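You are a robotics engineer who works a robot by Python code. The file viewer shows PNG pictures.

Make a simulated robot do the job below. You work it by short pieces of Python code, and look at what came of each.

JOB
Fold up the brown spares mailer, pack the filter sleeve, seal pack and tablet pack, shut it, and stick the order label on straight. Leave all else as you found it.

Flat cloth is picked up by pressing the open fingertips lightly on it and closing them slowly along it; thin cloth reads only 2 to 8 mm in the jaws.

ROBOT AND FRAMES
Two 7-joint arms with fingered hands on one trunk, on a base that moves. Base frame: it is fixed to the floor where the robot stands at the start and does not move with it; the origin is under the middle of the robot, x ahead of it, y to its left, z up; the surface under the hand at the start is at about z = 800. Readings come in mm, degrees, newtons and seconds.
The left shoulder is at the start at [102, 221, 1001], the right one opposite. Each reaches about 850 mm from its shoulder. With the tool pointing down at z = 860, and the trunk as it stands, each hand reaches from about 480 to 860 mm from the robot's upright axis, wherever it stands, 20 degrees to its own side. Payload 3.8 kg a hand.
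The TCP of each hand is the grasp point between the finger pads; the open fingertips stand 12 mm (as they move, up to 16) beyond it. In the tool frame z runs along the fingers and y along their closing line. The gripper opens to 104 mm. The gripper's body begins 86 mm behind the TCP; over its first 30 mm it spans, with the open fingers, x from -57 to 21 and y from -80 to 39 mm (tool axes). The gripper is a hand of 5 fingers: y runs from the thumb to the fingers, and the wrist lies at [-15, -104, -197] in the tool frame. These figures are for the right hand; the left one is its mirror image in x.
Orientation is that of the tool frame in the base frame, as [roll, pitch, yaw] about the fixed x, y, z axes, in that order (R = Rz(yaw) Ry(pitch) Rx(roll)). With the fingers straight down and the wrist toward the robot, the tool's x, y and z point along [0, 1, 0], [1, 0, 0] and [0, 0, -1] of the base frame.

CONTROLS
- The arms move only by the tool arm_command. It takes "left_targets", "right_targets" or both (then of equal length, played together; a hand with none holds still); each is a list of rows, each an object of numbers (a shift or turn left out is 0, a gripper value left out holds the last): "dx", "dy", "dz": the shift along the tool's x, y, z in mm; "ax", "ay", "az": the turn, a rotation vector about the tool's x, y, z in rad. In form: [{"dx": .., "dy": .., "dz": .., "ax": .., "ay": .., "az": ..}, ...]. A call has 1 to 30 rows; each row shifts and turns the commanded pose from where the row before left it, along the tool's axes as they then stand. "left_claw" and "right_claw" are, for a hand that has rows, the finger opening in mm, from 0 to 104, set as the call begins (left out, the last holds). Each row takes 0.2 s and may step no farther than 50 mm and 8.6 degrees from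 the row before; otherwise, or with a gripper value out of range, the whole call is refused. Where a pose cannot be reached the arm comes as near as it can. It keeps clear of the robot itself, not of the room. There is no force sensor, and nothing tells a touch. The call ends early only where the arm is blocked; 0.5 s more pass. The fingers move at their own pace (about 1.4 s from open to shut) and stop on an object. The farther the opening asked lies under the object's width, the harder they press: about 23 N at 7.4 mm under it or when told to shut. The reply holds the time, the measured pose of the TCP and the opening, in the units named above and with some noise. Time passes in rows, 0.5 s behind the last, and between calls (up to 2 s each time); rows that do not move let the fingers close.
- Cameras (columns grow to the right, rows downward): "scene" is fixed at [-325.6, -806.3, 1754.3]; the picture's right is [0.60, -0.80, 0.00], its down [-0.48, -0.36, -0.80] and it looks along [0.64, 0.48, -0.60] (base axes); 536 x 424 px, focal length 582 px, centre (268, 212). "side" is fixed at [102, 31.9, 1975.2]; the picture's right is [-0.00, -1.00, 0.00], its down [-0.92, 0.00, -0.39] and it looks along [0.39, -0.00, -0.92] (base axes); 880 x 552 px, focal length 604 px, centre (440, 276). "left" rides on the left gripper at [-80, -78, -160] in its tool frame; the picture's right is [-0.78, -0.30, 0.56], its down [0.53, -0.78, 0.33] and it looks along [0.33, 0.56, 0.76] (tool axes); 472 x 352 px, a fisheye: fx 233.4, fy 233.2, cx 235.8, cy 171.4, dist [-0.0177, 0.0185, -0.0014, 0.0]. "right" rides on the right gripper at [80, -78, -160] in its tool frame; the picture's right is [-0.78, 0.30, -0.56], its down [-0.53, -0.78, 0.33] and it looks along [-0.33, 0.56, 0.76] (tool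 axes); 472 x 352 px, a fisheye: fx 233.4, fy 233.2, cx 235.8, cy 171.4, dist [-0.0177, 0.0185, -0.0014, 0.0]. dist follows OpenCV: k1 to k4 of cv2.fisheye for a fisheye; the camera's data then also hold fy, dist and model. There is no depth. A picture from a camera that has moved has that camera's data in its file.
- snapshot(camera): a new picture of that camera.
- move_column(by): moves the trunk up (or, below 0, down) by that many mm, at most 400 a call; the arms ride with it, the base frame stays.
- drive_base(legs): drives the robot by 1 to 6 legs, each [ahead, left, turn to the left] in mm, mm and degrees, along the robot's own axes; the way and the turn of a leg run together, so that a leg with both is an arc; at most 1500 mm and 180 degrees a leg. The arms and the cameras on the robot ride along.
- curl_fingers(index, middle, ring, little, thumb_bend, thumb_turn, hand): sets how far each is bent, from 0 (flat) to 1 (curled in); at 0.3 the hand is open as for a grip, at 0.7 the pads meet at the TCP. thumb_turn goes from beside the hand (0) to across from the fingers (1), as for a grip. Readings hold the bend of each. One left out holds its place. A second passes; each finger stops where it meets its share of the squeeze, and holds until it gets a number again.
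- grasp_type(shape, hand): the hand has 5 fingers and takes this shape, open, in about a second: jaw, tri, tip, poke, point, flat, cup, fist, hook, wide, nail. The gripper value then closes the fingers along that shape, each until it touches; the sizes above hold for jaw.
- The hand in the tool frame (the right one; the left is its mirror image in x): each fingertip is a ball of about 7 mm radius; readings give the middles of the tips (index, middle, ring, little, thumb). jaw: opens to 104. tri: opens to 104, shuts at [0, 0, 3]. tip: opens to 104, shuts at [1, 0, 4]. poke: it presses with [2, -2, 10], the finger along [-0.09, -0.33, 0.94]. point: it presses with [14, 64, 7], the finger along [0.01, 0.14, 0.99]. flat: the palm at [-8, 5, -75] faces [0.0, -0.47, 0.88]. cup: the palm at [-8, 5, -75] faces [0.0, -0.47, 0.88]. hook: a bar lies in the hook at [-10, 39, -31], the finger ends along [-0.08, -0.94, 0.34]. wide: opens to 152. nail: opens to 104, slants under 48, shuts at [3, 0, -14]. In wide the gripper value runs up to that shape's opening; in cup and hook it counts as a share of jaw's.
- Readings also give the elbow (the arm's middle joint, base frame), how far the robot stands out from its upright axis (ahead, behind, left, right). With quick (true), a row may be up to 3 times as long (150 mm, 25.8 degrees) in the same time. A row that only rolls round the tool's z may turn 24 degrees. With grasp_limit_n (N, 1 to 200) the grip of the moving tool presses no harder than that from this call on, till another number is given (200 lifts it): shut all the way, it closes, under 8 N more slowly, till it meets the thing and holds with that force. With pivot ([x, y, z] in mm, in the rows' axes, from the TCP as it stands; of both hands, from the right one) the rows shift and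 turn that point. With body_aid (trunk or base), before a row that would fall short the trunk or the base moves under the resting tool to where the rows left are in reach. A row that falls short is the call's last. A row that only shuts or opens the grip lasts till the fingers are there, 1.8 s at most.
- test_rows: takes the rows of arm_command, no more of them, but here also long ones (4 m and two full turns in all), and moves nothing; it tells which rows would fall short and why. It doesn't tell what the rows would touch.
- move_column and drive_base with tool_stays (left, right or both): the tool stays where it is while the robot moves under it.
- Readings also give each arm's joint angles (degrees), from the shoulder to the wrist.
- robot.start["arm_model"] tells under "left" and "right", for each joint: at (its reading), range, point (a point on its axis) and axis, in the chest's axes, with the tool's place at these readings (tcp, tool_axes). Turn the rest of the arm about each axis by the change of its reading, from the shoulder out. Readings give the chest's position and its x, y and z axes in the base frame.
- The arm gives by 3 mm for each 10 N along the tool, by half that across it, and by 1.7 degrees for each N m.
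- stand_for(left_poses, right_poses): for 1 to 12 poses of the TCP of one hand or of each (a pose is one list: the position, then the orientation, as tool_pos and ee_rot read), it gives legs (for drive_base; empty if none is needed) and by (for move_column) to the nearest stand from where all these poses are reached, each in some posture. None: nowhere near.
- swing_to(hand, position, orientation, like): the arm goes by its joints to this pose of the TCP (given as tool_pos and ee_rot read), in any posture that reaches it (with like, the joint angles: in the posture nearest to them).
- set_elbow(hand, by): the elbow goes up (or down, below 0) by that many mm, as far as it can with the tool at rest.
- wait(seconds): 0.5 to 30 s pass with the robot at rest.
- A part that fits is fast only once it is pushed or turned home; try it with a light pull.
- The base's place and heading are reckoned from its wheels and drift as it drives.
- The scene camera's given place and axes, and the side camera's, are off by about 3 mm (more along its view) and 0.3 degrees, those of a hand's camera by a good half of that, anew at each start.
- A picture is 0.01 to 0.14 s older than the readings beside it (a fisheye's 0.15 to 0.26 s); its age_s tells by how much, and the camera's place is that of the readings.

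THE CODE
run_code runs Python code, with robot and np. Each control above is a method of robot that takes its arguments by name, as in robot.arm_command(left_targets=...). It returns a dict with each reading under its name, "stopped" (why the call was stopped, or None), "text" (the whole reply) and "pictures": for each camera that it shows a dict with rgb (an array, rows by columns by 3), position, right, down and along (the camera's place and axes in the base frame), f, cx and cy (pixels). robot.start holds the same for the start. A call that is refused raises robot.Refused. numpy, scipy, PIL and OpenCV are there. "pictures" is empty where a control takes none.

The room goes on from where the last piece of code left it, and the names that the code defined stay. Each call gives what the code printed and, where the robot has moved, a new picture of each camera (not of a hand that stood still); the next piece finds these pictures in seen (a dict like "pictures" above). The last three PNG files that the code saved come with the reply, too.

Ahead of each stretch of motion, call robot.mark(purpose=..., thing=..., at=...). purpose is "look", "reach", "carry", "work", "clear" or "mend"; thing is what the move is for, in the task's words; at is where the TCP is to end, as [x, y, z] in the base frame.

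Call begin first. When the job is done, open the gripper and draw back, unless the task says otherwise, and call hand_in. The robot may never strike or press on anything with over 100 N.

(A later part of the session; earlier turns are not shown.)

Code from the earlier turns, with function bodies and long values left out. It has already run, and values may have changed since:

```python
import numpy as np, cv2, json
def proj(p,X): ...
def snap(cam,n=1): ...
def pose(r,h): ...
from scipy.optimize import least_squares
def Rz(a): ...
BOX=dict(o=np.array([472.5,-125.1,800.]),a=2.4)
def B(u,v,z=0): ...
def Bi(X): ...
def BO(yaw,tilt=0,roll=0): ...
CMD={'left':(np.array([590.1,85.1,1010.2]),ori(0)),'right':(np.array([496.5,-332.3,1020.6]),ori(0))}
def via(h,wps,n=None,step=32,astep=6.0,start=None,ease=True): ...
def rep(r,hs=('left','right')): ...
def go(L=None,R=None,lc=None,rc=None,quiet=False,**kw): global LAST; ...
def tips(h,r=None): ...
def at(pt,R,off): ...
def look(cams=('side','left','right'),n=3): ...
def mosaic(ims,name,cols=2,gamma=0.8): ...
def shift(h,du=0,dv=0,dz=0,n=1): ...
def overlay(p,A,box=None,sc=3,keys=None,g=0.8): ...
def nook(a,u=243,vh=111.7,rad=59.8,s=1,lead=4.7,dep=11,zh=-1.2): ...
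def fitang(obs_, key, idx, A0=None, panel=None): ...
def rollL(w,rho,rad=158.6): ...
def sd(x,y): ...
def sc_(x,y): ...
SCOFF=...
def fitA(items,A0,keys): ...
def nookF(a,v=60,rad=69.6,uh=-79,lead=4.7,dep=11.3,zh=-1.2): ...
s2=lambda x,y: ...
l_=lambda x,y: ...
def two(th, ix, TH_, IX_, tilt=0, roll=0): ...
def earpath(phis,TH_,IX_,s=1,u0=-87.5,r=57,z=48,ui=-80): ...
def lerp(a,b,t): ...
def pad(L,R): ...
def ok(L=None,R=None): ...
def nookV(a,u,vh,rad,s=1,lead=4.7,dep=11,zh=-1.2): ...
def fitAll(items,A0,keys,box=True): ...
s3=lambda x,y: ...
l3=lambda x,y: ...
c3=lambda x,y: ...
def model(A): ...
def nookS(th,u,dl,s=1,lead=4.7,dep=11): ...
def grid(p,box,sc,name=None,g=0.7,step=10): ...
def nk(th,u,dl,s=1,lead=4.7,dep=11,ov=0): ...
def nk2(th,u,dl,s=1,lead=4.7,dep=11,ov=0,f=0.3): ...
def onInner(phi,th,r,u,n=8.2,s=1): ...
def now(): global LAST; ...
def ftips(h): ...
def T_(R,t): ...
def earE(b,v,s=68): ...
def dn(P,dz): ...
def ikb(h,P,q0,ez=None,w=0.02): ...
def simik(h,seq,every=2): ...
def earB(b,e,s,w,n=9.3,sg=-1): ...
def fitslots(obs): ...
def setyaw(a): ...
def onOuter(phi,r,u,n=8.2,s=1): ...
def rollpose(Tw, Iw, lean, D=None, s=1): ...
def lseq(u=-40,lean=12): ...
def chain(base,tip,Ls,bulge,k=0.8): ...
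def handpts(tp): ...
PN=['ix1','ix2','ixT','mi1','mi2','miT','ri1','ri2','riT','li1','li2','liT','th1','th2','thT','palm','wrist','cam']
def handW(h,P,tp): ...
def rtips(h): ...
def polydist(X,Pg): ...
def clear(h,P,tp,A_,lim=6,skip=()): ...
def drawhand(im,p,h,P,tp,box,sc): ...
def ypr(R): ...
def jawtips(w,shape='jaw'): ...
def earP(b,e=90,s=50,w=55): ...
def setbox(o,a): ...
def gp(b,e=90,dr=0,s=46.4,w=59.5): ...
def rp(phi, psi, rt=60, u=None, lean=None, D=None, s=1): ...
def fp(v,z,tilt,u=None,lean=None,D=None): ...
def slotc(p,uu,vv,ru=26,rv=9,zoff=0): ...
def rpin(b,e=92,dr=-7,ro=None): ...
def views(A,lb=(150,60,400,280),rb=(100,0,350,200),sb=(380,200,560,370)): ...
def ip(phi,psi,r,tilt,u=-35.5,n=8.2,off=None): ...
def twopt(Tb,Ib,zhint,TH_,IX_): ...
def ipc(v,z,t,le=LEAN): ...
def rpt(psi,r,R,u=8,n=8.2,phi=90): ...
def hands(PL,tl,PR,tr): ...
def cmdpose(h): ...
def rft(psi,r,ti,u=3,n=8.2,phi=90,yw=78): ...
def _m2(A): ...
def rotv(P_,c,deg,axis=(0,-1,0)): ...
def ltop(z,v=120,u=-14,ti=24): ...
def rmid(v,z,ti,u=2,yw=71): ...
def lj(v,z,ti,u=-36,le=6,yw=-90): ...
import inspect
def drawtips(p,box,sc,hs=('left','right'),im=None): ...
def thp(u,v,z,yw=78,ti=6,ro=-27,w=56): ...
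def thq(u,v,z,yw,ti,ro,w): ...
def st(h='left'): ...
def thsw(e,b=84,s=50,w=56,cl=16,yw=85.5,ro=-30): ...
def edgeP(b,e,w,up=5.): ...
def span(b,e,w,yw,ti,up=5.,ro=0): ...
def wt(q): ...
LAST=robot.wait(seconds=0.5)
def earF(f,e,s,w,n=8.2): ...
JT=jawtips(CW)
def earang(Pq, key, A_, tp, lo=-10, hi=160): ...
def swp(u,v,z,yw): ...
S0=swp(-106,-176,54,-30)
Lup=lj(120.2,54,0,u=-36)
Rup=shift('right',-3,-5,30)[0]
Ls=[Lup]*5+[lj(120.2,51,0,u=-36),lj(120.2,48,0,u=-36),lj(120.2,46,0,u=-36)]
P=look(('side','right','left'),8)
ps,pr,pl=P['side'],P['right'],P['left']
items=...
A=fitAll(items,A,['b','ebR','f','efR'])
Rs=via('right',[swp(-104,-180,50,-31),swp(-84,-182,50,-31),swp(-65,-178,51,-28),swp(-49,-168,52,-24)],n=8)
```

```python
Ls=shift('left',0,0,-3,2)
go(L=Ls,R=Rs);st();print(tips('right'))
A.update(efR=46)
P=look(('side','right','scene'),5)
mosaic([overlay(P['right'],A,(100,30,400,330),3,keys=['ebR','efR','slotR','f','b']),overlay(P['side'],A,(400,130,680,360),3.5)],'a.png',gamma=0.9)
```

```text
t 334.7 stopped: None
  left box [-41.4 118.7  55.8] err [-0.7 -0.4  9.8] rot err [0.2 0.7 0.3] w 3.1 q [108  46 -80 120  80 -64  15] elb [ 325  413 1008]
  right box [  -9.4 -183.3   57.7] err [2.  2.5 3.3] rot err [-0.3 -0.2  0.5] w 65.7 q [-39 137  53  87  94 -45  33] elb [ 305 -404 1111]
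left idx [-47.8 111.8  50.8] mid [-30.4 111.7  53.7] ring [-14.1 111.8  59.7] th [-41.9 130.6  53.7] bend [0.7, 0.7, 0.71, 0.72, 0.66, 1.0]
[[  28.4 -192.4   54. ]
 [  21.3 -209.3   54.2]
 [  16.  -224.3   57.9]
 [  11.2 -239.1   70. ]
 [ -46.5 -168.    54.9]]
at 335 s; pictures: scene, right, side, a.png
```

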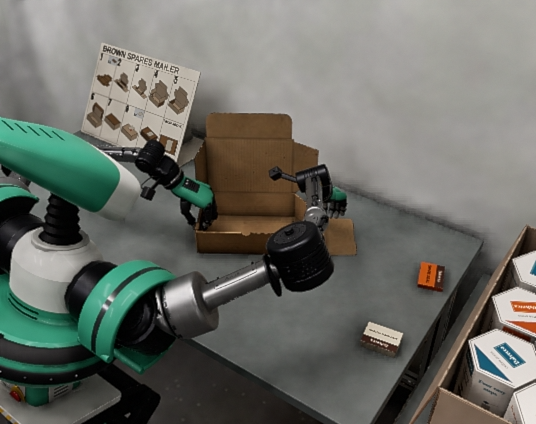

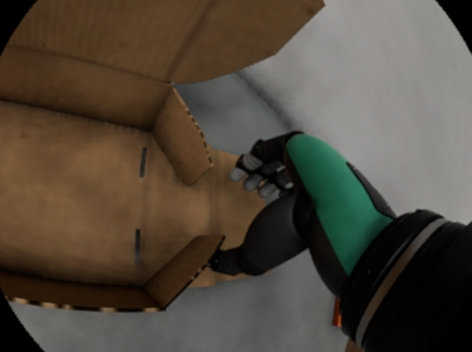

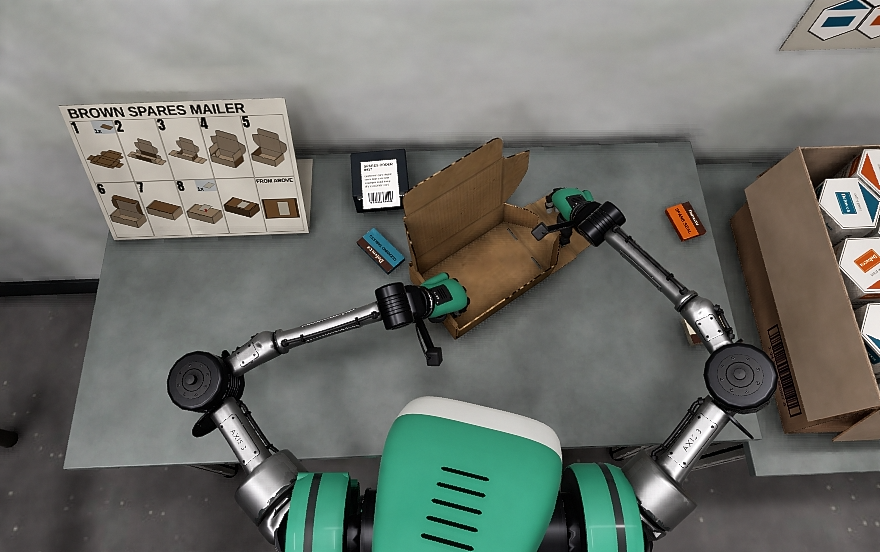

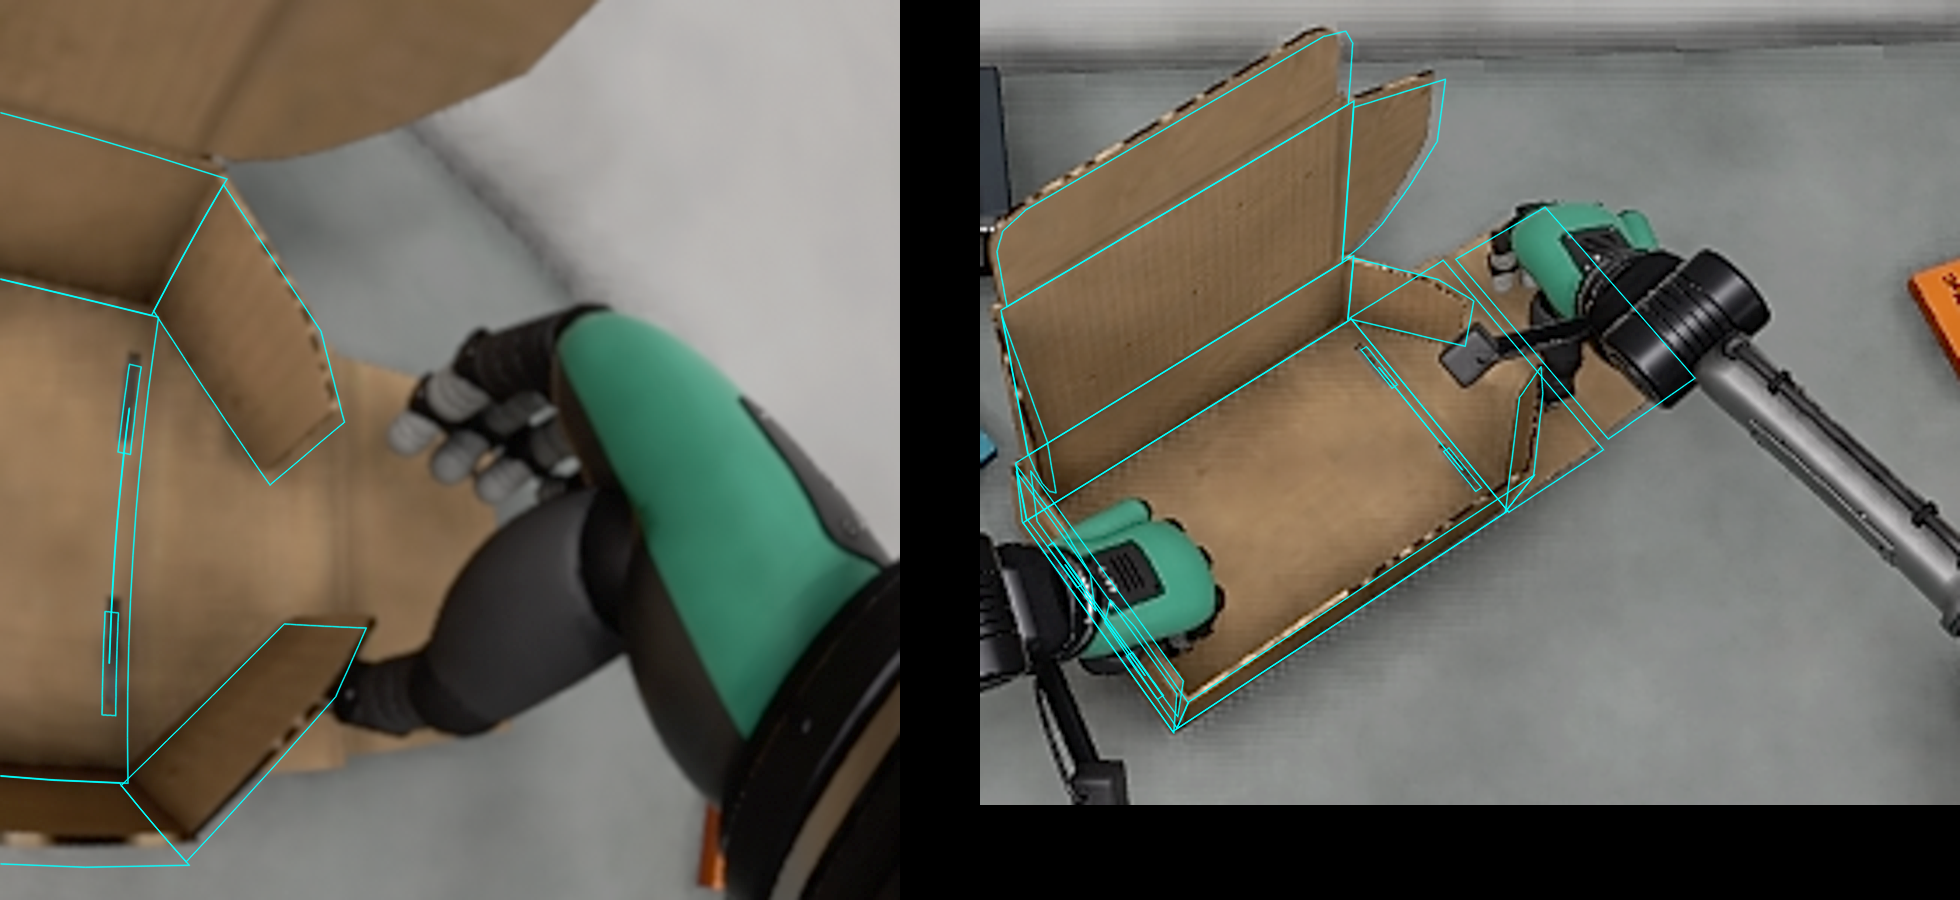

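```python
BOX['a']+=0.5;BOX['o']=BOX['o']+Rz(BOX['a'])@np.array([1.2,0.3,0])
Rs=via('right',[swp(-44,-156,52,-13),swp(-41,-140,53,-6),swp(-40.5,-110,53,-4),swp(-40.5,-85,53,-4)],n=9)
robot.mark(purpose='work',thing='right ears of the brown spares mailer',at=Rs[-1][0].round(0).tolist())
print([hands(pose(LAST,'left'),rtips('left'),q,JT) for q in Rs[-2:]])
go(R=Rs);rep(LAST,['left']);print(tips('right'),rtips('right'))
A.update(efR=140,ebR=140,f=85)
P=look(('side','right','scene','left'),5)
mosaic([overlay(P['right'],A,(130,60,330,330),3.3,keys=['ebR','efR','slotR','f','b']),overlay(P['side'],A,(400,130,680,360),3.5),overlay(P['left'],A,(100,0,300,180),4.5,keys=['ebR','efR','slotR','f','b'])],'a.png',gamma=0.9)
```

```text
[np.float64(110.0), np.float64(102.0)]
t 337.7 stopped: None
  right box [  1.9 -87.7  58.5] err [2.  1.5 3.1] rot err [-0.3 -0.3  0.6] w 60.8 q [-41 138  58  94 100 -43  18] elb [ 308 -398 1109]
t 337.7 stopped: None
  left box [-41.5 118.8  55.7] err [-0.7 -0.3  9.7] rot err [0.2 0.7 0.3] w 3.3 q [108  46 -81 120  80 -64  15] elb [ 327  408 1008]
[[  39.6  -84.5   54.8]
 [  39.6 -101.6   55. ]
 [  39.9 -117.5   58.8]
 [  40.4 -133.    70.9]
 [ -37.8  -83.8   56.4]] [[  5.5  37.5   3.7]
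 [-11.6  38.5   3.6]
 [-27.5  39.7   0. ]
 [-43.   41.2 -12. ]
 [  1.6 -39.9   2. ]]
at 338 s; pictures: scene, right, side, a.png
```

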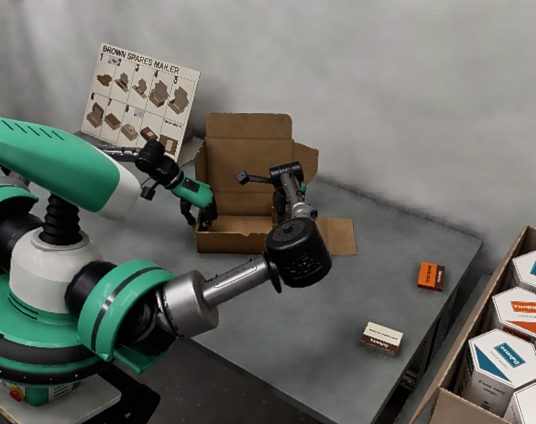

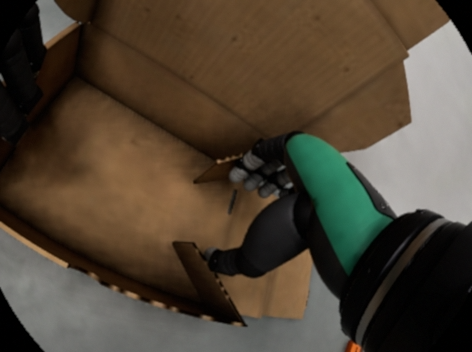

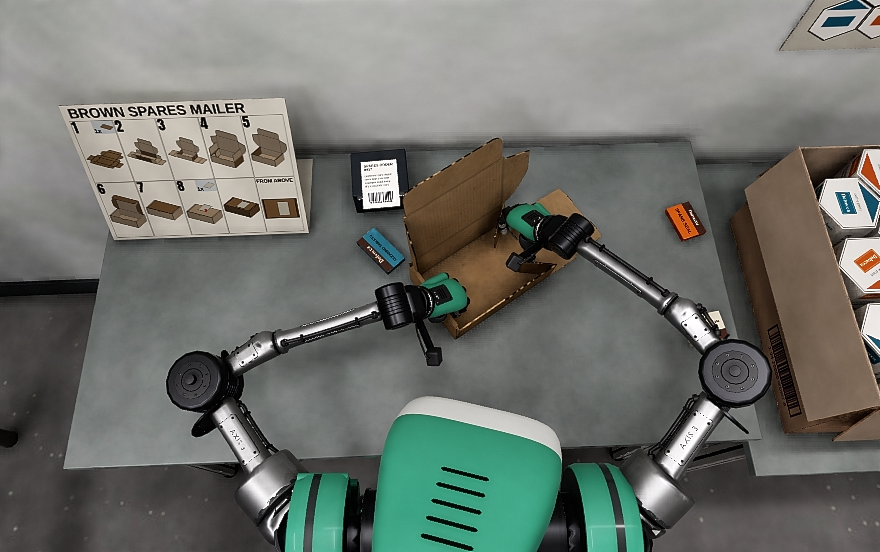

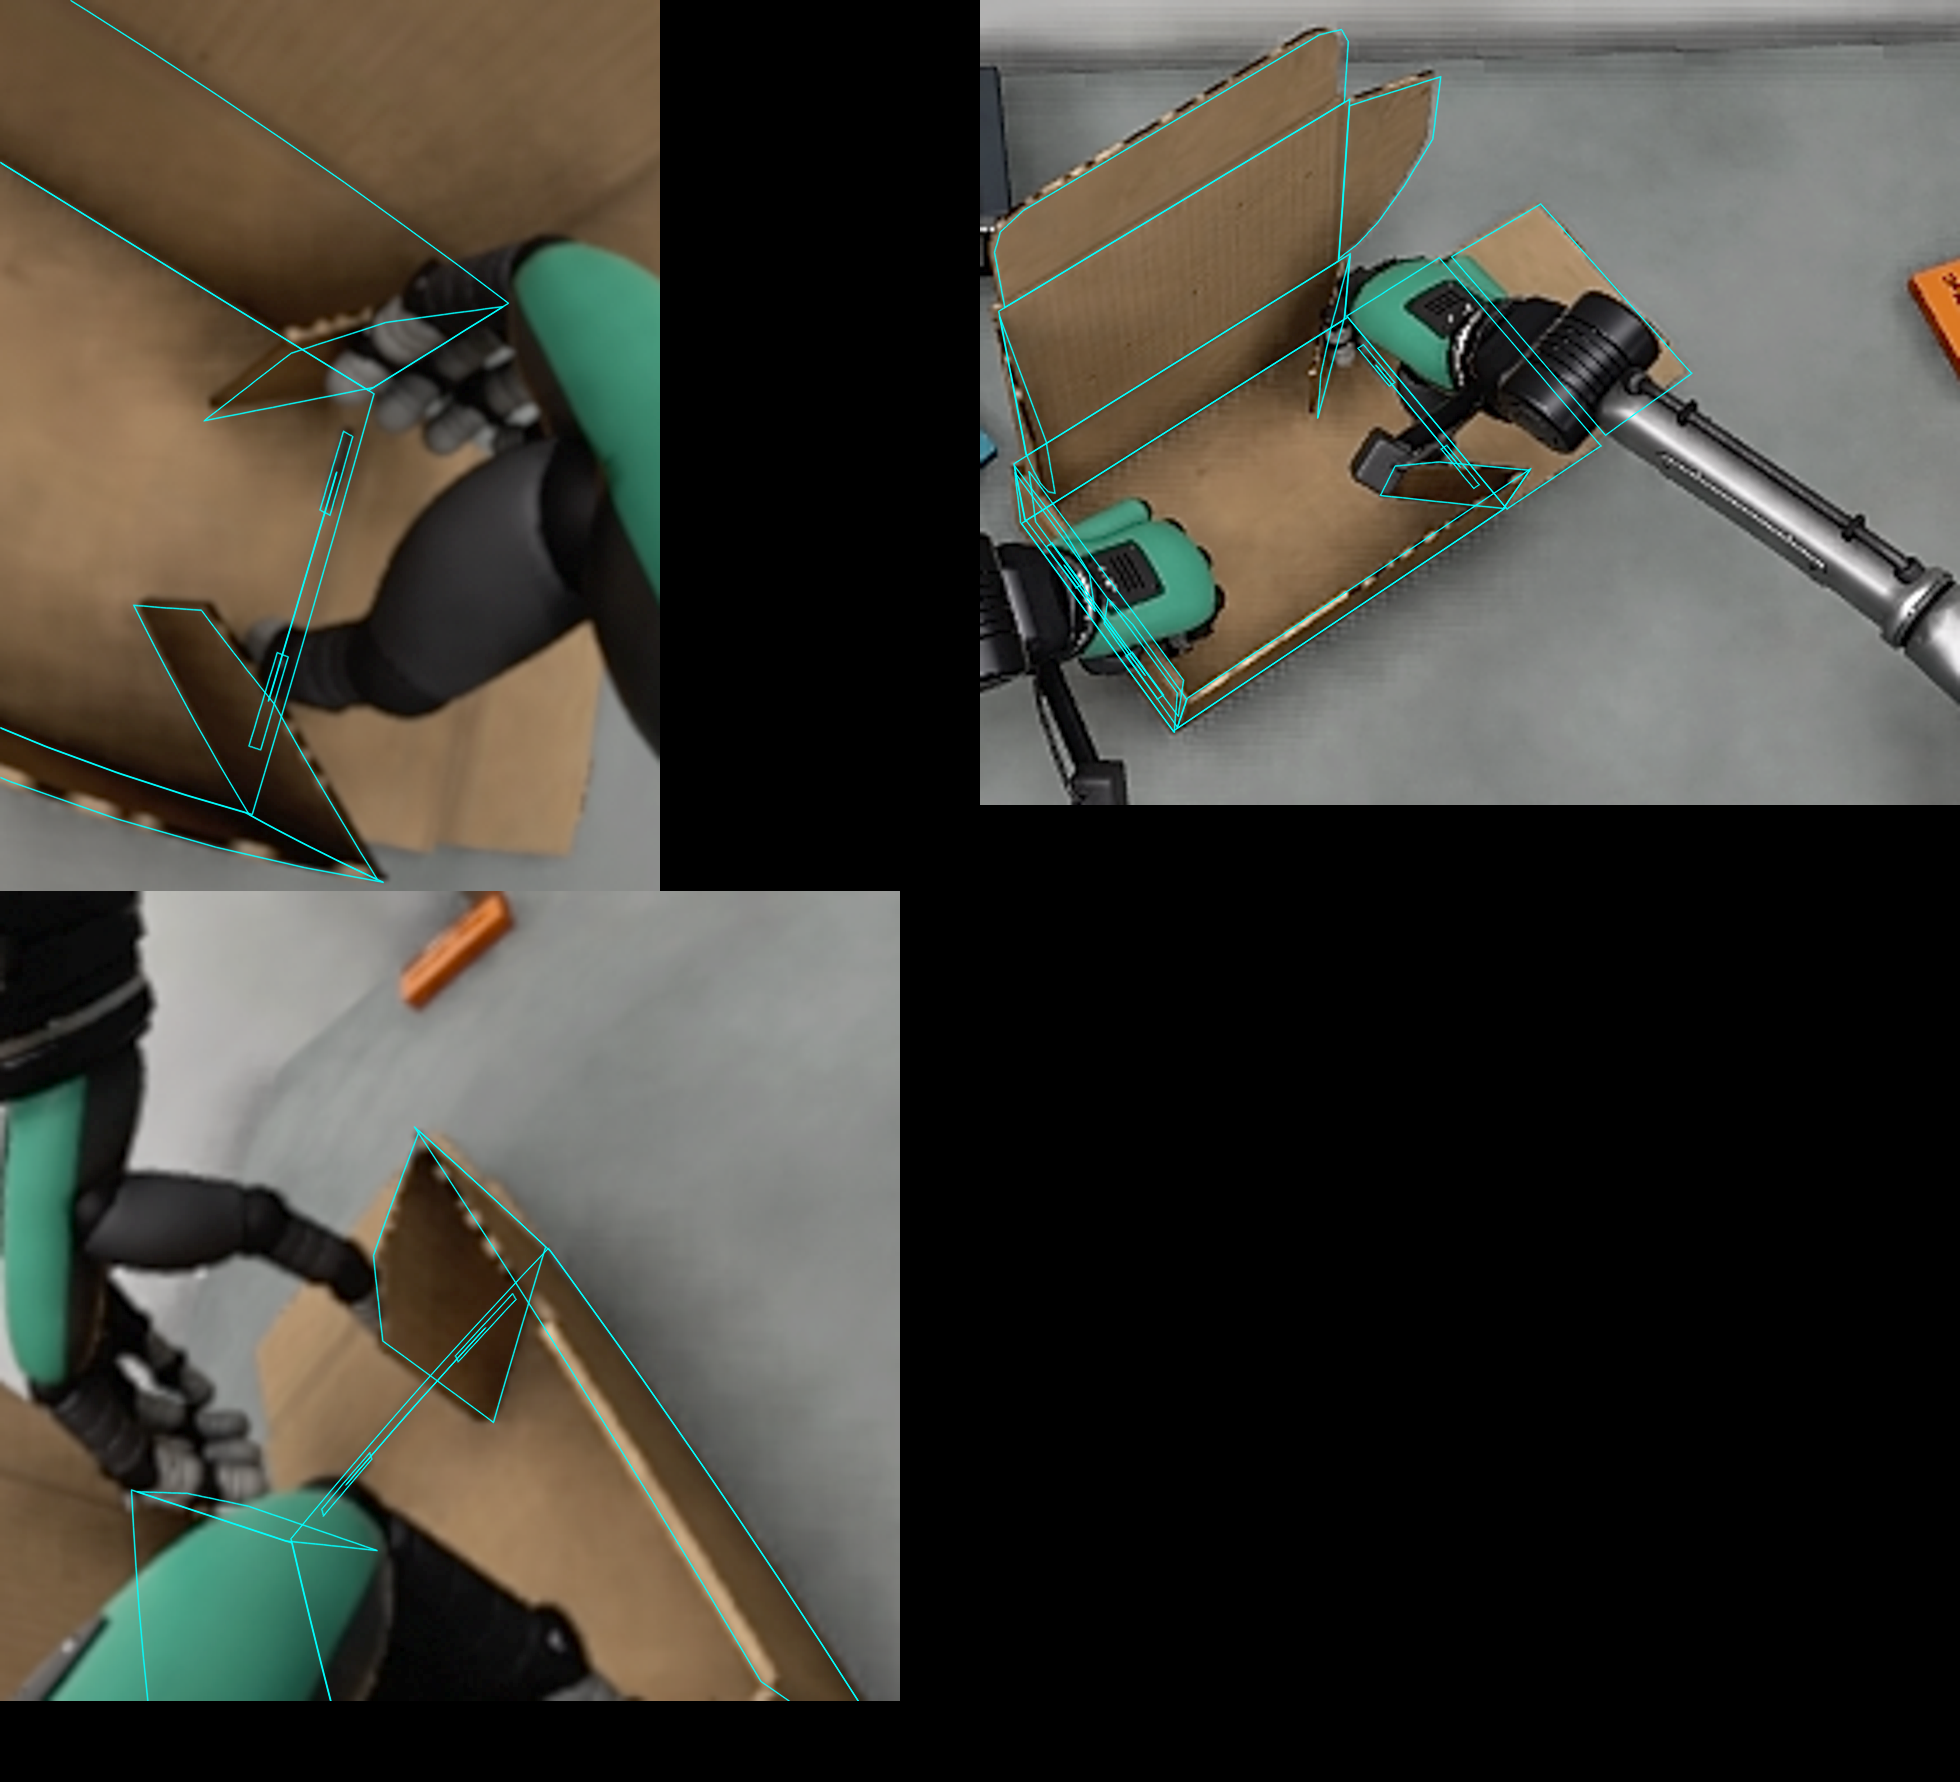

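```python
ps=snap('side',8);pc=snap('scene',8)
mosaic([grid(ps,(345,215,415,285),12,g=0.8),grid(ps,(655,190,725,260),12,g=0.8),grid(pc,(400,250,460,300),14,g=0.8),grid(pc,(352,312,412,362),14,g=0.8)],'a.png',gamma=1)
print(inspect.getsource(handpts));print(PN)
```

```text
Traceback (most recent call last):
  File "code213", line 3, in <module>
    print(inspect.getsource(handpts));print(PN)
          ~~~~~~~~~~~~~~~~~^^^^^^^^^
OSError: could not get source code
at 338 s; pictures: a.png
```

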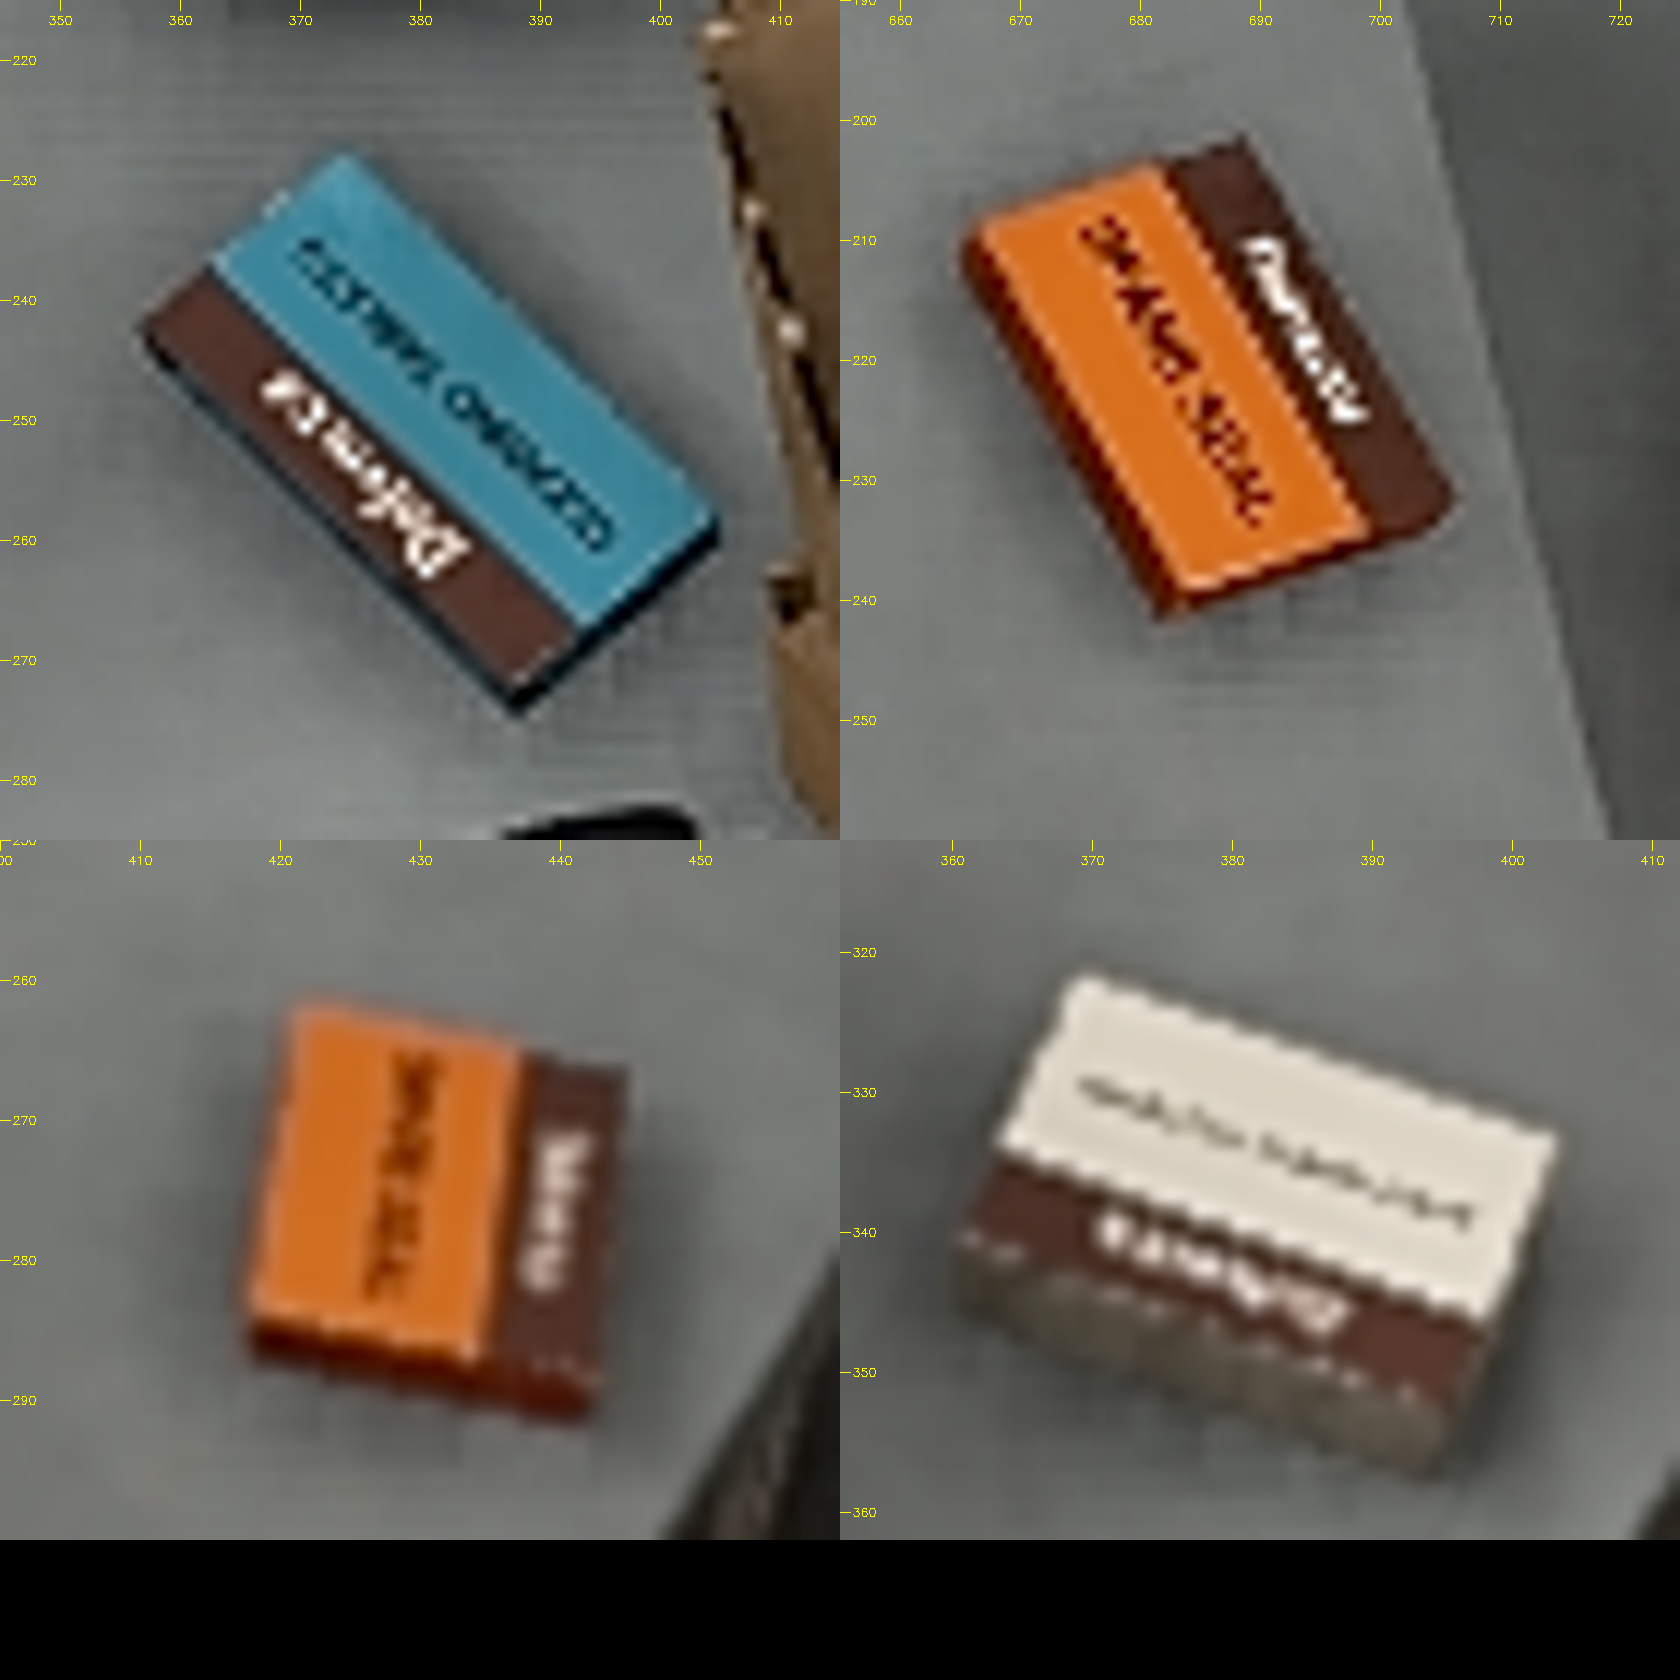

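```python
ZT=797.7
def blk(x,i,top):
    cx,cy,a,L_,W_,H_=x;s=[(1,1),(1,-1),(-1,-1),(-1,1)][i]
    return np.array([cx,cy,ZT+H_*top])+Rz(a)@np.array([s[0]*L_/2,s[1]*W_/2,0])
def fitblk(obs,x0):
    f=lambda x:np.concatenate([proj(p,blk(x,i,t))[0]-(SCOFF if 580<p['f']<590 else 0)-[u,v] for p,u,v,i,t in obs])
    s=least_squares(f,x0);print(s.x.round(1),s.fun.round(1));return s.x
# corners: 0=(+L,+W) 1=(+L,-W) 2=(-L,-W) 3=(-L,+W)
TAB=fitblk([(ps,356.3,242.2,0,1),(ps,373.8,227.2,1,1),(ps,405,257.8,2,1),(ps,388,272.2,3,1),(ps,388,275,3,0),(ps,405.2,260.3,2,0)],[650,160,45,90,50,18])
SEAL=fitblk([(ps,666.2,208.2,0,1),(ps,688.5,201,1,1),(ps,706.8,231,2,1),(ps,683.8,239.5,3,1),(ps,682,242.2,3,0),(ps,664.5,211.5,0,0),(pc,421,261.3,0,1),(pc,445,266.3,1,1),(pc,442.8,288.5,2,1),(pc,417.5,283.8,3,1),(pc,417.8,287.3,3,0),(pc,442.3,291.8,2,0)],[720,-500,20,75,50,18])
SLV=fitblk([(pc,368.7,321.3,1,1),(pc,403.5,333,2,1),(pc,396,352.3,3,1),(pc,360,340,0,1),(pc,360.2,345.3,0,0),(pc,394.8,357.8,3,0)],[470,-500,100,75,55,30])
print([blk(TAB,i,0).round(0) for i in range(4)]);print(SCOFF,PN)
H=handpts(jawtips(51));print(H.shape);print(H[(H[:,4]<=2)|(H[:,4]>=12)].round(0).tolist())
```

```text
[653.3 157.6  44.1  99.5  49.5  13.6] [ 0.1 -0.3 -0.1  0.3 -0.  -0.3 -0.3  0.3  0.2  0.   0.1 -0.1]
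[ 724.9 -505.8   20.2   80.    56.2   12.4] [-0.2  0.3  0.1 -0.2  0.2  0.1  0.2 -0.3 -0.2 -0.5 -0.4 -0.2  0.1  0.5 -0.2  0.   0.1  0.   0.6 -0.2 -0.5  0.2 -0.4  0.6]
[ 479.9 -503.7  101.4   76.    57.7   16.8] [ 0.1  0.1 -0.1 -0.  -0.   0.1  0.4 -0.  -0.6  0.   0.1 -0.1]
[array([672., 210., 798.]), array([706., 174., 798.]), array([635., 105., 798.]), array([600., 141., 798.])]
[ 1.7 -2.9] ['ix1', 'ix2', 'ixT', 'mi1', 'mi2', 'miT', 'ri1', 'ri2', 'riT', 'li1', 'li2', 'liT', 'th1', 'th2', 'thT', 'palm', 'wrist', 'cam']
(199, 5)
[[8.0, 14.0, -80.0, 10.0, 0.0], [8.0, 17.0, -76.0, 10.0, 0.0], [8.0, 20.0, -72.0, 10.0, 0.0], [8.0, 23.0, -68.0, 10.0, 0.0], [8.0, 26.0, -65.0, 10.0, 0.0], [7.0, 29.0, -61.0, 10.0, 0.0], [7.0, 32.0, -57.0, 10.0, 0.0], [7.0, 35.0, -53.0, 10.0, 0.0], [7.0, 38.0, -49.0, 10.0, 0.0], [7.0, 41.0, -45.0, 10.0, 0.0], [7.0, 41.0, -45.0, 10.0, 1.0], [7.0, 41.0, -40.0, 9.0, 1.0], [7.0, 42.0, -34.0, 9.0, 1.0], [7.0, 42.0, -29.0, 9.0, 1.0], [7.0, 42.0, -24.0, 9.0, 1.0], [6.0, 42.0, -18.0, 8.0, 1.0], [6.0, 42.0, -18.0, 8.0, 2.0], [6.0, 40.0, -13.0, 8.0, 2.0], [6.0, 37.0, -7.0, 8.0, 2.0], [6.0, 35.0, -2.0, 7.0, 2.0], [6.0, 32.0, 4.0, 7.0, 2.0], [8.0, 14.0, -80.0, 13.0, 15.0], [7.0, 10.0, -82.0, 13.0, 15.0], [6.0, 7.0, -85.0, 14.0, 15.0], [6.0, 3.0, -87.0, 14.0, 15.0], [5.0, -1.0, -89.0, 15.0, 15.0], [4.0, -4.0, -92.0, 15.0, 15.0], [3.0, -8.0, -94.0, 16.0, 15.0], [3.0, -12.0, -96.0, 16.0, 15.0], [2.0, -15.0, -99.0, 16.0, 15.0], [1.0, -19.0, -101.0, 17.0, 15.0], [0.0, -23.0, -103.0, 17.0, 15.0], [-0.0, -26.0, -106.0, 18.0, 15.0], [-1.0, -30.0, -108.0, 18.0, 15.0], [-11.0, 18.0, -79.0, 13.0, 15.0], [-11.0, 14.0, -81.0, 13.0, 15.0], [-11.0, 11.0, -83.0, 14.0, 15.0], [-11.0, 7.0, -86.0, 14.0, 15.0], [-11.0, 3.0, -88.0, 15.0, 15.0], [-12.0, -0.0, -90.0, 15.0, 15.0], [-12.0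, -4.0, -92.0, 15.0, 15.0], [-12.0, -8.0, -95.0, 16.0, 15.0], [-12.0, -12.0, -97.0, 16.0, 15.0], [-12.0, -15.0, -99.0, 16.0, 15.0], [-12.0, -19.0, -101.0, 17.0, 15.0], [-12.0, -23.0, -104.0, 17.0, 15.0], [-12.0, -26.0, -106.0, 18.0, 15.0], [-13.0, -30.0, -108.0, 18.0, 15.0], [-29.0, 15.0, -81.0, 13.0, 15.0], [-29.0, 11.0, -83.0, 13.0, 15.0], [-28.0, 8.0, -86.0, 14.0, 15.0], [-28.0, 4.0, -88.0, 14.0, 15.0], [-27.0, 0.0, -90.0, 15.0, 15.0], [-27.0, -4.0, -92.0, 15.0, 15.0], [-26.0, -8.0, -94.0, 16.0, 15.0], [-26.0, -11.0, -97.0, 16.0, 15.0], [-25.0, -15.0, -99.0, 16.0, 15.0], [-25.0, -19.0, -101.0, 17.0, 15.0], [-24.0, -22.0, -104.0, 17.0, 15.0], [-24.0, -26.0, -106.0, 18.0, 15.0], [-23.0, -30.0, -108.0, 18.0, 15.0], [-45.0, 8.0, -87.0, 13.0, 15.0], [-44.0, 4.0, -89.0, 14.0, 15.0], [-43.0, 0.0, -91.0, 14.0, 15.0], [-41.0, -3.0, -93.0, 14.0, 15.0], [-40.0, -7.0, -95.0, 15.0, 15.0], [-39.0, -11.0, -98.0, 16.0, 15.0], [-38.0, -15.0, -100.0, 16.0, 15.0], [-37.0, -19.0, -102.0, 16.0, 15.0], [-35.0, -22.0, -104.0, 17.0, 15.0], [-34.0, -26.0, -106.0, 18.0, 15.0], [-33.0, -30.0, -108.0, 18.0, 15.0], [0.0, -28.0, -92.0, 19.0, 12.0], [0.0, -30.0, -88.0, 18.0, 12.0], [0.0, -32.0, -83.0, 18.0, 12.0], [0.0, -34.0, -79.0, 17.0, 12.0], [0.0, -35.0, -75.0, 17.0, 12.0], [0.0, -37.0, -71.0, 16.0, 12.0], [0.0, -39.0, -66.0, 16.0, 12.0], [0.0, -41.0, -62.0, 15.0, 12.0], [0.0, -43.0, -58.0, 15.0, 12.0], [0.0, -45.0, -53.0, 14.0, 12.0], [0.0, -45.0, -53.0, 11.0, 13.0], [0.0, -44.0, -48.0, 11.0, 13.0], [0.0, -44.0, -43.0, 10.0, 13.0], [0.0, -44.0, -37.0, 10.0, 13.0], [0.0, -44.0, -32.0, 10.0, 13.0], [0.0, -44.0, -27.0, 10.0, 13.0], [0.0, -43.0, -22.0, 10.0, 13.0], [0.0, -43.0, -22.0, 9.0, 14.0], [0.0, -41.0, -17.0, 9.0, 14.0], [0.0, -39.0, -12.0, 8.0, 14.0], [0.0, -37.0, -7.0, 8.0, 14.0], [0.0,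 -35.0, -2.0, 7.0, 14.0], [0.0, -34.0, 3.0, 7.0, 14.0], [-15.0, -45.0, -125.0, 32.0, 16.0], [-15.0, -48.0, -128.0, 32.0, 16.0], [-15.0, -50.0, -132.0, 33.0, 16.0], [-15.0, -53.0, -135.0, 33.0, 16.0], [-15.0, -56.0, -138.0, 34.0, 16.0], [-15.0, -58.0, -141.0, 34.0, 16.0], [-15.0, -61.0, -145.0, 35.0, 16.0], [-15.0, -64.0, -148.0, 35.0, 16.0], [-15.0, -66.0, -151.0, 36.0, 16.0], [-15.0, -69.0, -154.0, 36.0, 16.0], [-15.0, -72.0, -158.0, 37.0, 16.0], [-15.0, -74.0, -161.0, 37.0, 16.0], [-15.0, -77.0, -164.0, 37.0, 16.0], [-15.0, -80.0, -168.0, 38.0, 16.0], [-15.0, -83.0, -171.0, 38.0, 16.0], [-15.0, -85.0, -174.0, 39.0, 16.0], [-15.0, -88.0, -177.0, 39.0, 16.0], [-15.0, -91.0, -181.0, 40.0, 16.0], [-15.0, -93.0, -184.0, 40.0, 16.0], [-15.0, -96.0, -187.0, 41.0, 16.0], [-15.0, -99.0, -190.0, 41.0, 16.0], [-15.0, -101.0, -194.0, 42.0, 16.0], [-15.0, -104.0, -197.0, 42.0, 16.0], [20.0, -70.0, -150.0, 8.0, 17.0], [24.0, -71.0, -151.0, 8.0, 17.0], [28.0, -72.0, -153.0, 8.0, 17.0], [32.0, -73.0, -154.0, 8.0, 17.0], [36.0, -74.0, -156.0, 8.0, 17.0], [40.0, -75.0, -157.0, 8.0, 17.0], [44.0, -76.0, -158.0, 8.0, 17.0], [48.0, -77.0, -160.0, 8.0, 17.0], [52.0, -78.0, -161.0, 8.0, 17.0], [57.0, -78.0, -162.0, 8.0, 17.0], [61.0, -79.0, -164.0, 8.0, 17.0], [65.0, -80.0, -165.0, 8.0, 17.0], [69.0, -81.0, -166.0, 8.0, 17.0], [73.0, -82.0, -168.0, 8.0, 17.0], [77.0, -83.0, -169.0, 8.0, 17.0], [81.0, -84.0, -171.0, 8.0, 17.0], [85.0, -85.0, -172.0, 8.0, 17.0], [88.0, -87.0, -174.0, 24.0, 17.0]]
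at 338 s; pictures: none, as the robot has not moved
```

```python
OLD=dict(o=BOX['o'].copy(),a=BOX['a']);NEW=dict(o=np.array([552.,-45,800]),a=-5.)
def withbox(b,f):
    k=dict(BOX);BOX.update(b)
    try: return f()
    finally: BOX.update(k)
CW=66;JT=jawtips(CW);FO=np.array([-2.5,JT[0,1],3.5]);RU=-18;RY=86
def rfin(v,z,ti,u=RU,yw=RY,off=None): return at(B(u,v,z),BO(yw,ti,0),FO if off is None else off)
hovR=withbox(NEW,lambda:rfin(-305,80,38))
S1=swp(-43,-80.5,53,-4)
ret=[swp(-41,-110,53,-4),swp(-41,-140,54,-4),swp(-41,-165,58,-2)]
# left: carry the pinch rigidly with the box
pL,RL_=CMD['left'];pL=pL+[0,0,10.5]
relp=Bi(pL);relR=Rz(-BOX['a'])@RL_
N=16;tt=np.arange(1,N+1)/N;ss=tt-0.6*np.sin(2*np.pi*tt)/(2*np.pi)
p0=B(*relp);p1=withbox(NEW,lambda:B(*relp))
Ls=[];BXs=[]
for s_ in ss:
    a_=OLD['a']+(NEW['a']-OLD['a'])*s_;p_=p0+(p1-p0)*s_+np.array([0,-10,0])*np.sin(np.pi*s_);Ls.append((p_,Rz(a_)@relR));BXs.append(dict(o=p_-Rz(a_)@relp,a=a_))
mid=(np.array([610,-300,885.]),lerp(ret[-1],hovR,0.4)[1])
Rs=via('right',[mid,hovR],n=N,start=ret[-1],ease=True)
A.update(efR=76,ebR=76)
for b_,l_,r_ in zip(BXs,Ls,Rs):
    print(withbox(b_,lambda:(B(80,124,0)[:2].round(0),clear('right',r_,JT,A,15)[:1])),r_[0].round(0))
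print(ok(L=[CMD['left']]*4+Ls,R=[S1]+ret+Rs));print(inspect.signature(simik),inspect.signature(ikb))
```

```text
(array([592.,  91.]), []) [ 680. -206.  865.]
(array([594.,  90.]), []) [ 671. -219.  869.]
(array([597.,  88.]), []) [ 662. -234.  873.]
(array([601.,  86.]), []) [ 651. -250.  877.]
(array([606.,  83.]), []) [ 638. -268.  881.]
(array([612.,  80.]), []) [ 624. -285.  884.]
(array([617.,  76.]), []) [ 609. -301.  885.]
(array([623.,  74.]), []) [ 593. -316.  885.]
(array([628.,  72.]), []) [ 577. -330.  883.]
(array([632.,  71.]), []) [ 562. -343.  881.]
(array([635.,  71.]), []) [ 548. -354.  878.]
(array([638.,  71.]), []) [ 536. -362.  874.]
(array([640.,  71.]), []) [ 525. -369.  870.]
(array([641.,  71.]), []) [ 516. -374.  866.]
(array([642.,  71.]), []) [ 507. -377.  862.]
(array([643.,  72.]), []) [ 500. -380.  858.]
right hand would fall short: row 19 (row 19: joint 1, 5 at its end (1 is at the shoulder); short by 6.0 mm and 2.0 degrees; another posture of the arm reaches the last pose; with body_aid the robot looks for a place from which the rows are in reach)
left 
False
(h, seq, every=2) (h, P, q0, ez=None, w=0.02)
at 338 s; pictures: scene, side
```

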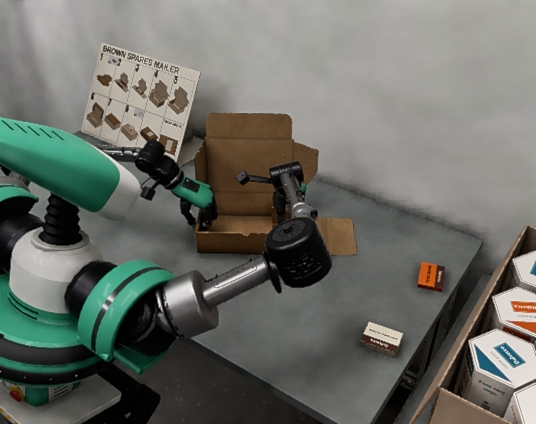

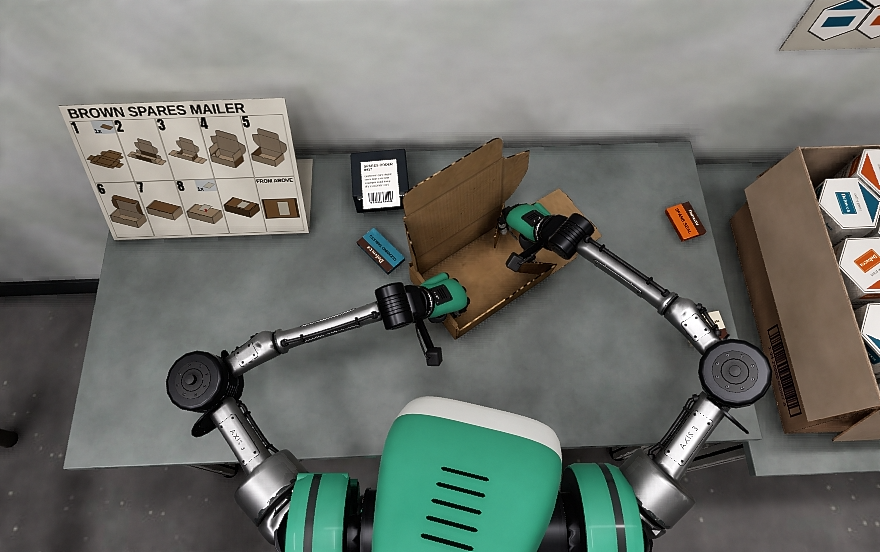

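```python
q0=np.array(LAST['right_joint angles'])
for o,a in [((552,-45),-5),((545,-30),-15),((540,-25),-25),((520,-10),-15),((560,-45),-30)]:
    b_=dict(o=np.array([*o,800.]),a=float(a));print(o,a,withbox(b_,lambda:B(80,124,0)[:2].round(0)))
    q=q0
    for nm_,f in [('hov',lambda:rfin(-298,82,36)),('k1',lambda:rfin(-200,110,42)),('k2',lambda:rfin(-105,122,48)),('k3',lambda:rfin(-70,76,25)),('end',lambda:rfin(-90,25,0))]:
        Pq=withbox(b_,f)
        q,e,el=ikb('right',Pq,q,ez=1090,w=0.01);wr=Pq[0]+Pq[1]@np.array([-15,-104,-197])
        print('  ',nm_,q.round(0),round(e,1),'elb',el.round(0),'wrist',wr.round(0))
```

```text
(552, -45) -5 [643.  72.]
   hov [-66.  97.  78.  77. 164. -85. -95.] 5.6 elb [ 162. -507. 1002.] wrist [ 484. -574.  960.]
   k1 [-66.  96.  81.  95. 164. -69. -88.] 19.6 elb [ 160. -507. 1004.] wrist [ 491. -483.  963.]
   k2 [-66. 101.  82. 106. 164. -52. -83.] 35.1 elb [ 184. -501. 1007.] wrist [ 499. -392.  949.]
   k3 [-36. 114.  47. 106. 164. -47. -81.] 0.0 elb [ 222. -479. 1065.] wrist [ 507. -328.  997.]
   end [-34. 122.  49. 106. 137. -52. -56.] 0.0 elb [ 248. -457. 1091.] wrist [ 516. -277. 1026.]
(545, -30) -15 [654.  69.]
   hov [-66.  77.  79. 103. 161. -70. -90.] 0.0 elb [  60. -511.  993.] wrist [ 386. -539.  960.]
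   k1 [-50.  81.  64. 114. 164. -55. -86.] 0.2 elb [  86. -513.  984.] wrist [ 409. -451.  963.]
   k2 [ 31.  82. -19. 119. 164. -40. -86.] 0.2 elb [ 137. -508.  960.] wrist [ 432. -363.  949.]
   k3 [ 159.   70. -147.  120.  159.  -31.  -71.] 0.0 elb [ 192. -488. 1077.] wrist [ 451. -301.  997.]
   end [ 151.   62. -134.  118.  125.  -44.  -35.] 0.0 elb [ 228. -468. 1093.] wrist [ 469. -252. 1026.]
(540, -25) -25 [665.  54.]
   hov [-66.  57.  79. 124. 156. -59. -84.] 0.0 elb [ -33. -482.  985.] wrist [ 295. -498.  960.]
   k1 [-66.  68.  78. 132. 161. -41. -83.] 0.0 elb [  16. -502.  989.] wrist [ 333. -416.  963.]
   k2 [-32.  82.  42. 134. 164. -23. -86.] 0.2 elb [  95. -512.  972.] wrist [ 371. -333.  949.]
   k3 [ -6. 110.  19. 132. 145. -16. -51.] 0.0 elb [ 170. -491. 1092.] wrist [ 401. -275.  997.]
   end [-25. 116.  44. 127. 110. -40. -11.] 0.0 elb [ 214. -474. 1093.] wrist [ 427. -231. 1026.]
(520, -10) -15 [629.  89.]
   hov [-66.  71.  79. 111. 160. -68. -89.] 0.0 elb [  33. -506.  991.] wrist [ 361. -519.  960.]
   k1 [-61.  78.  74. 121. 164. -52. -86.] 0.1 elb [  66. -512.  988.] wrist [ 384. -431.  963.]
   k2 [ 12.  83.  -0. 126. 164. -36. -86.] 0.2 elb [ 124. -510.  964.] wrist [ 407. -343.  949.]
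   k3 [-14. 112.  26. 127. 162. -25. -72.] 0.0 elb [ 186. -486. 1092.] wrist [ 426. -281.  997.]
   end [-28. 118.  46. 124. 120. -43. -28.] 0.0 elb [ 225. -469. 1094.] wrist [ 444. -232. 1026.]
(560, -45) -30 [691.  22.]
   hov [-66.  53.  79. 127. 155. -56. -82.] 0.0 elb [ -53. -471.  983.] wrist [ 275. -495.  960.]
   k1 [-66.  65.  78. 134. 160. -37. -82.] 0.0 elb [   1. -497.  987.] wrist [ 320. -416.  963.]
   k2 [-40.  81.  50. 135. 164. -19. -85.] 0.2 elb [  86. -512.  973.] wrist [ 365. -337.  949.]
   k3 [ -2. 110.  15. 132. 137. -13. -41.] 0.0 elb [ 164. -492. 1093.] wrist [ 399. -282.  997.]
   end [-23. 115.  42. 127. 107. -40.  -6.] 0.0 elb [ 209. -476. 1093.] wrist [ 429. -240. 1026.]
at 338 s; pictures: none, as the robot has not moved
```

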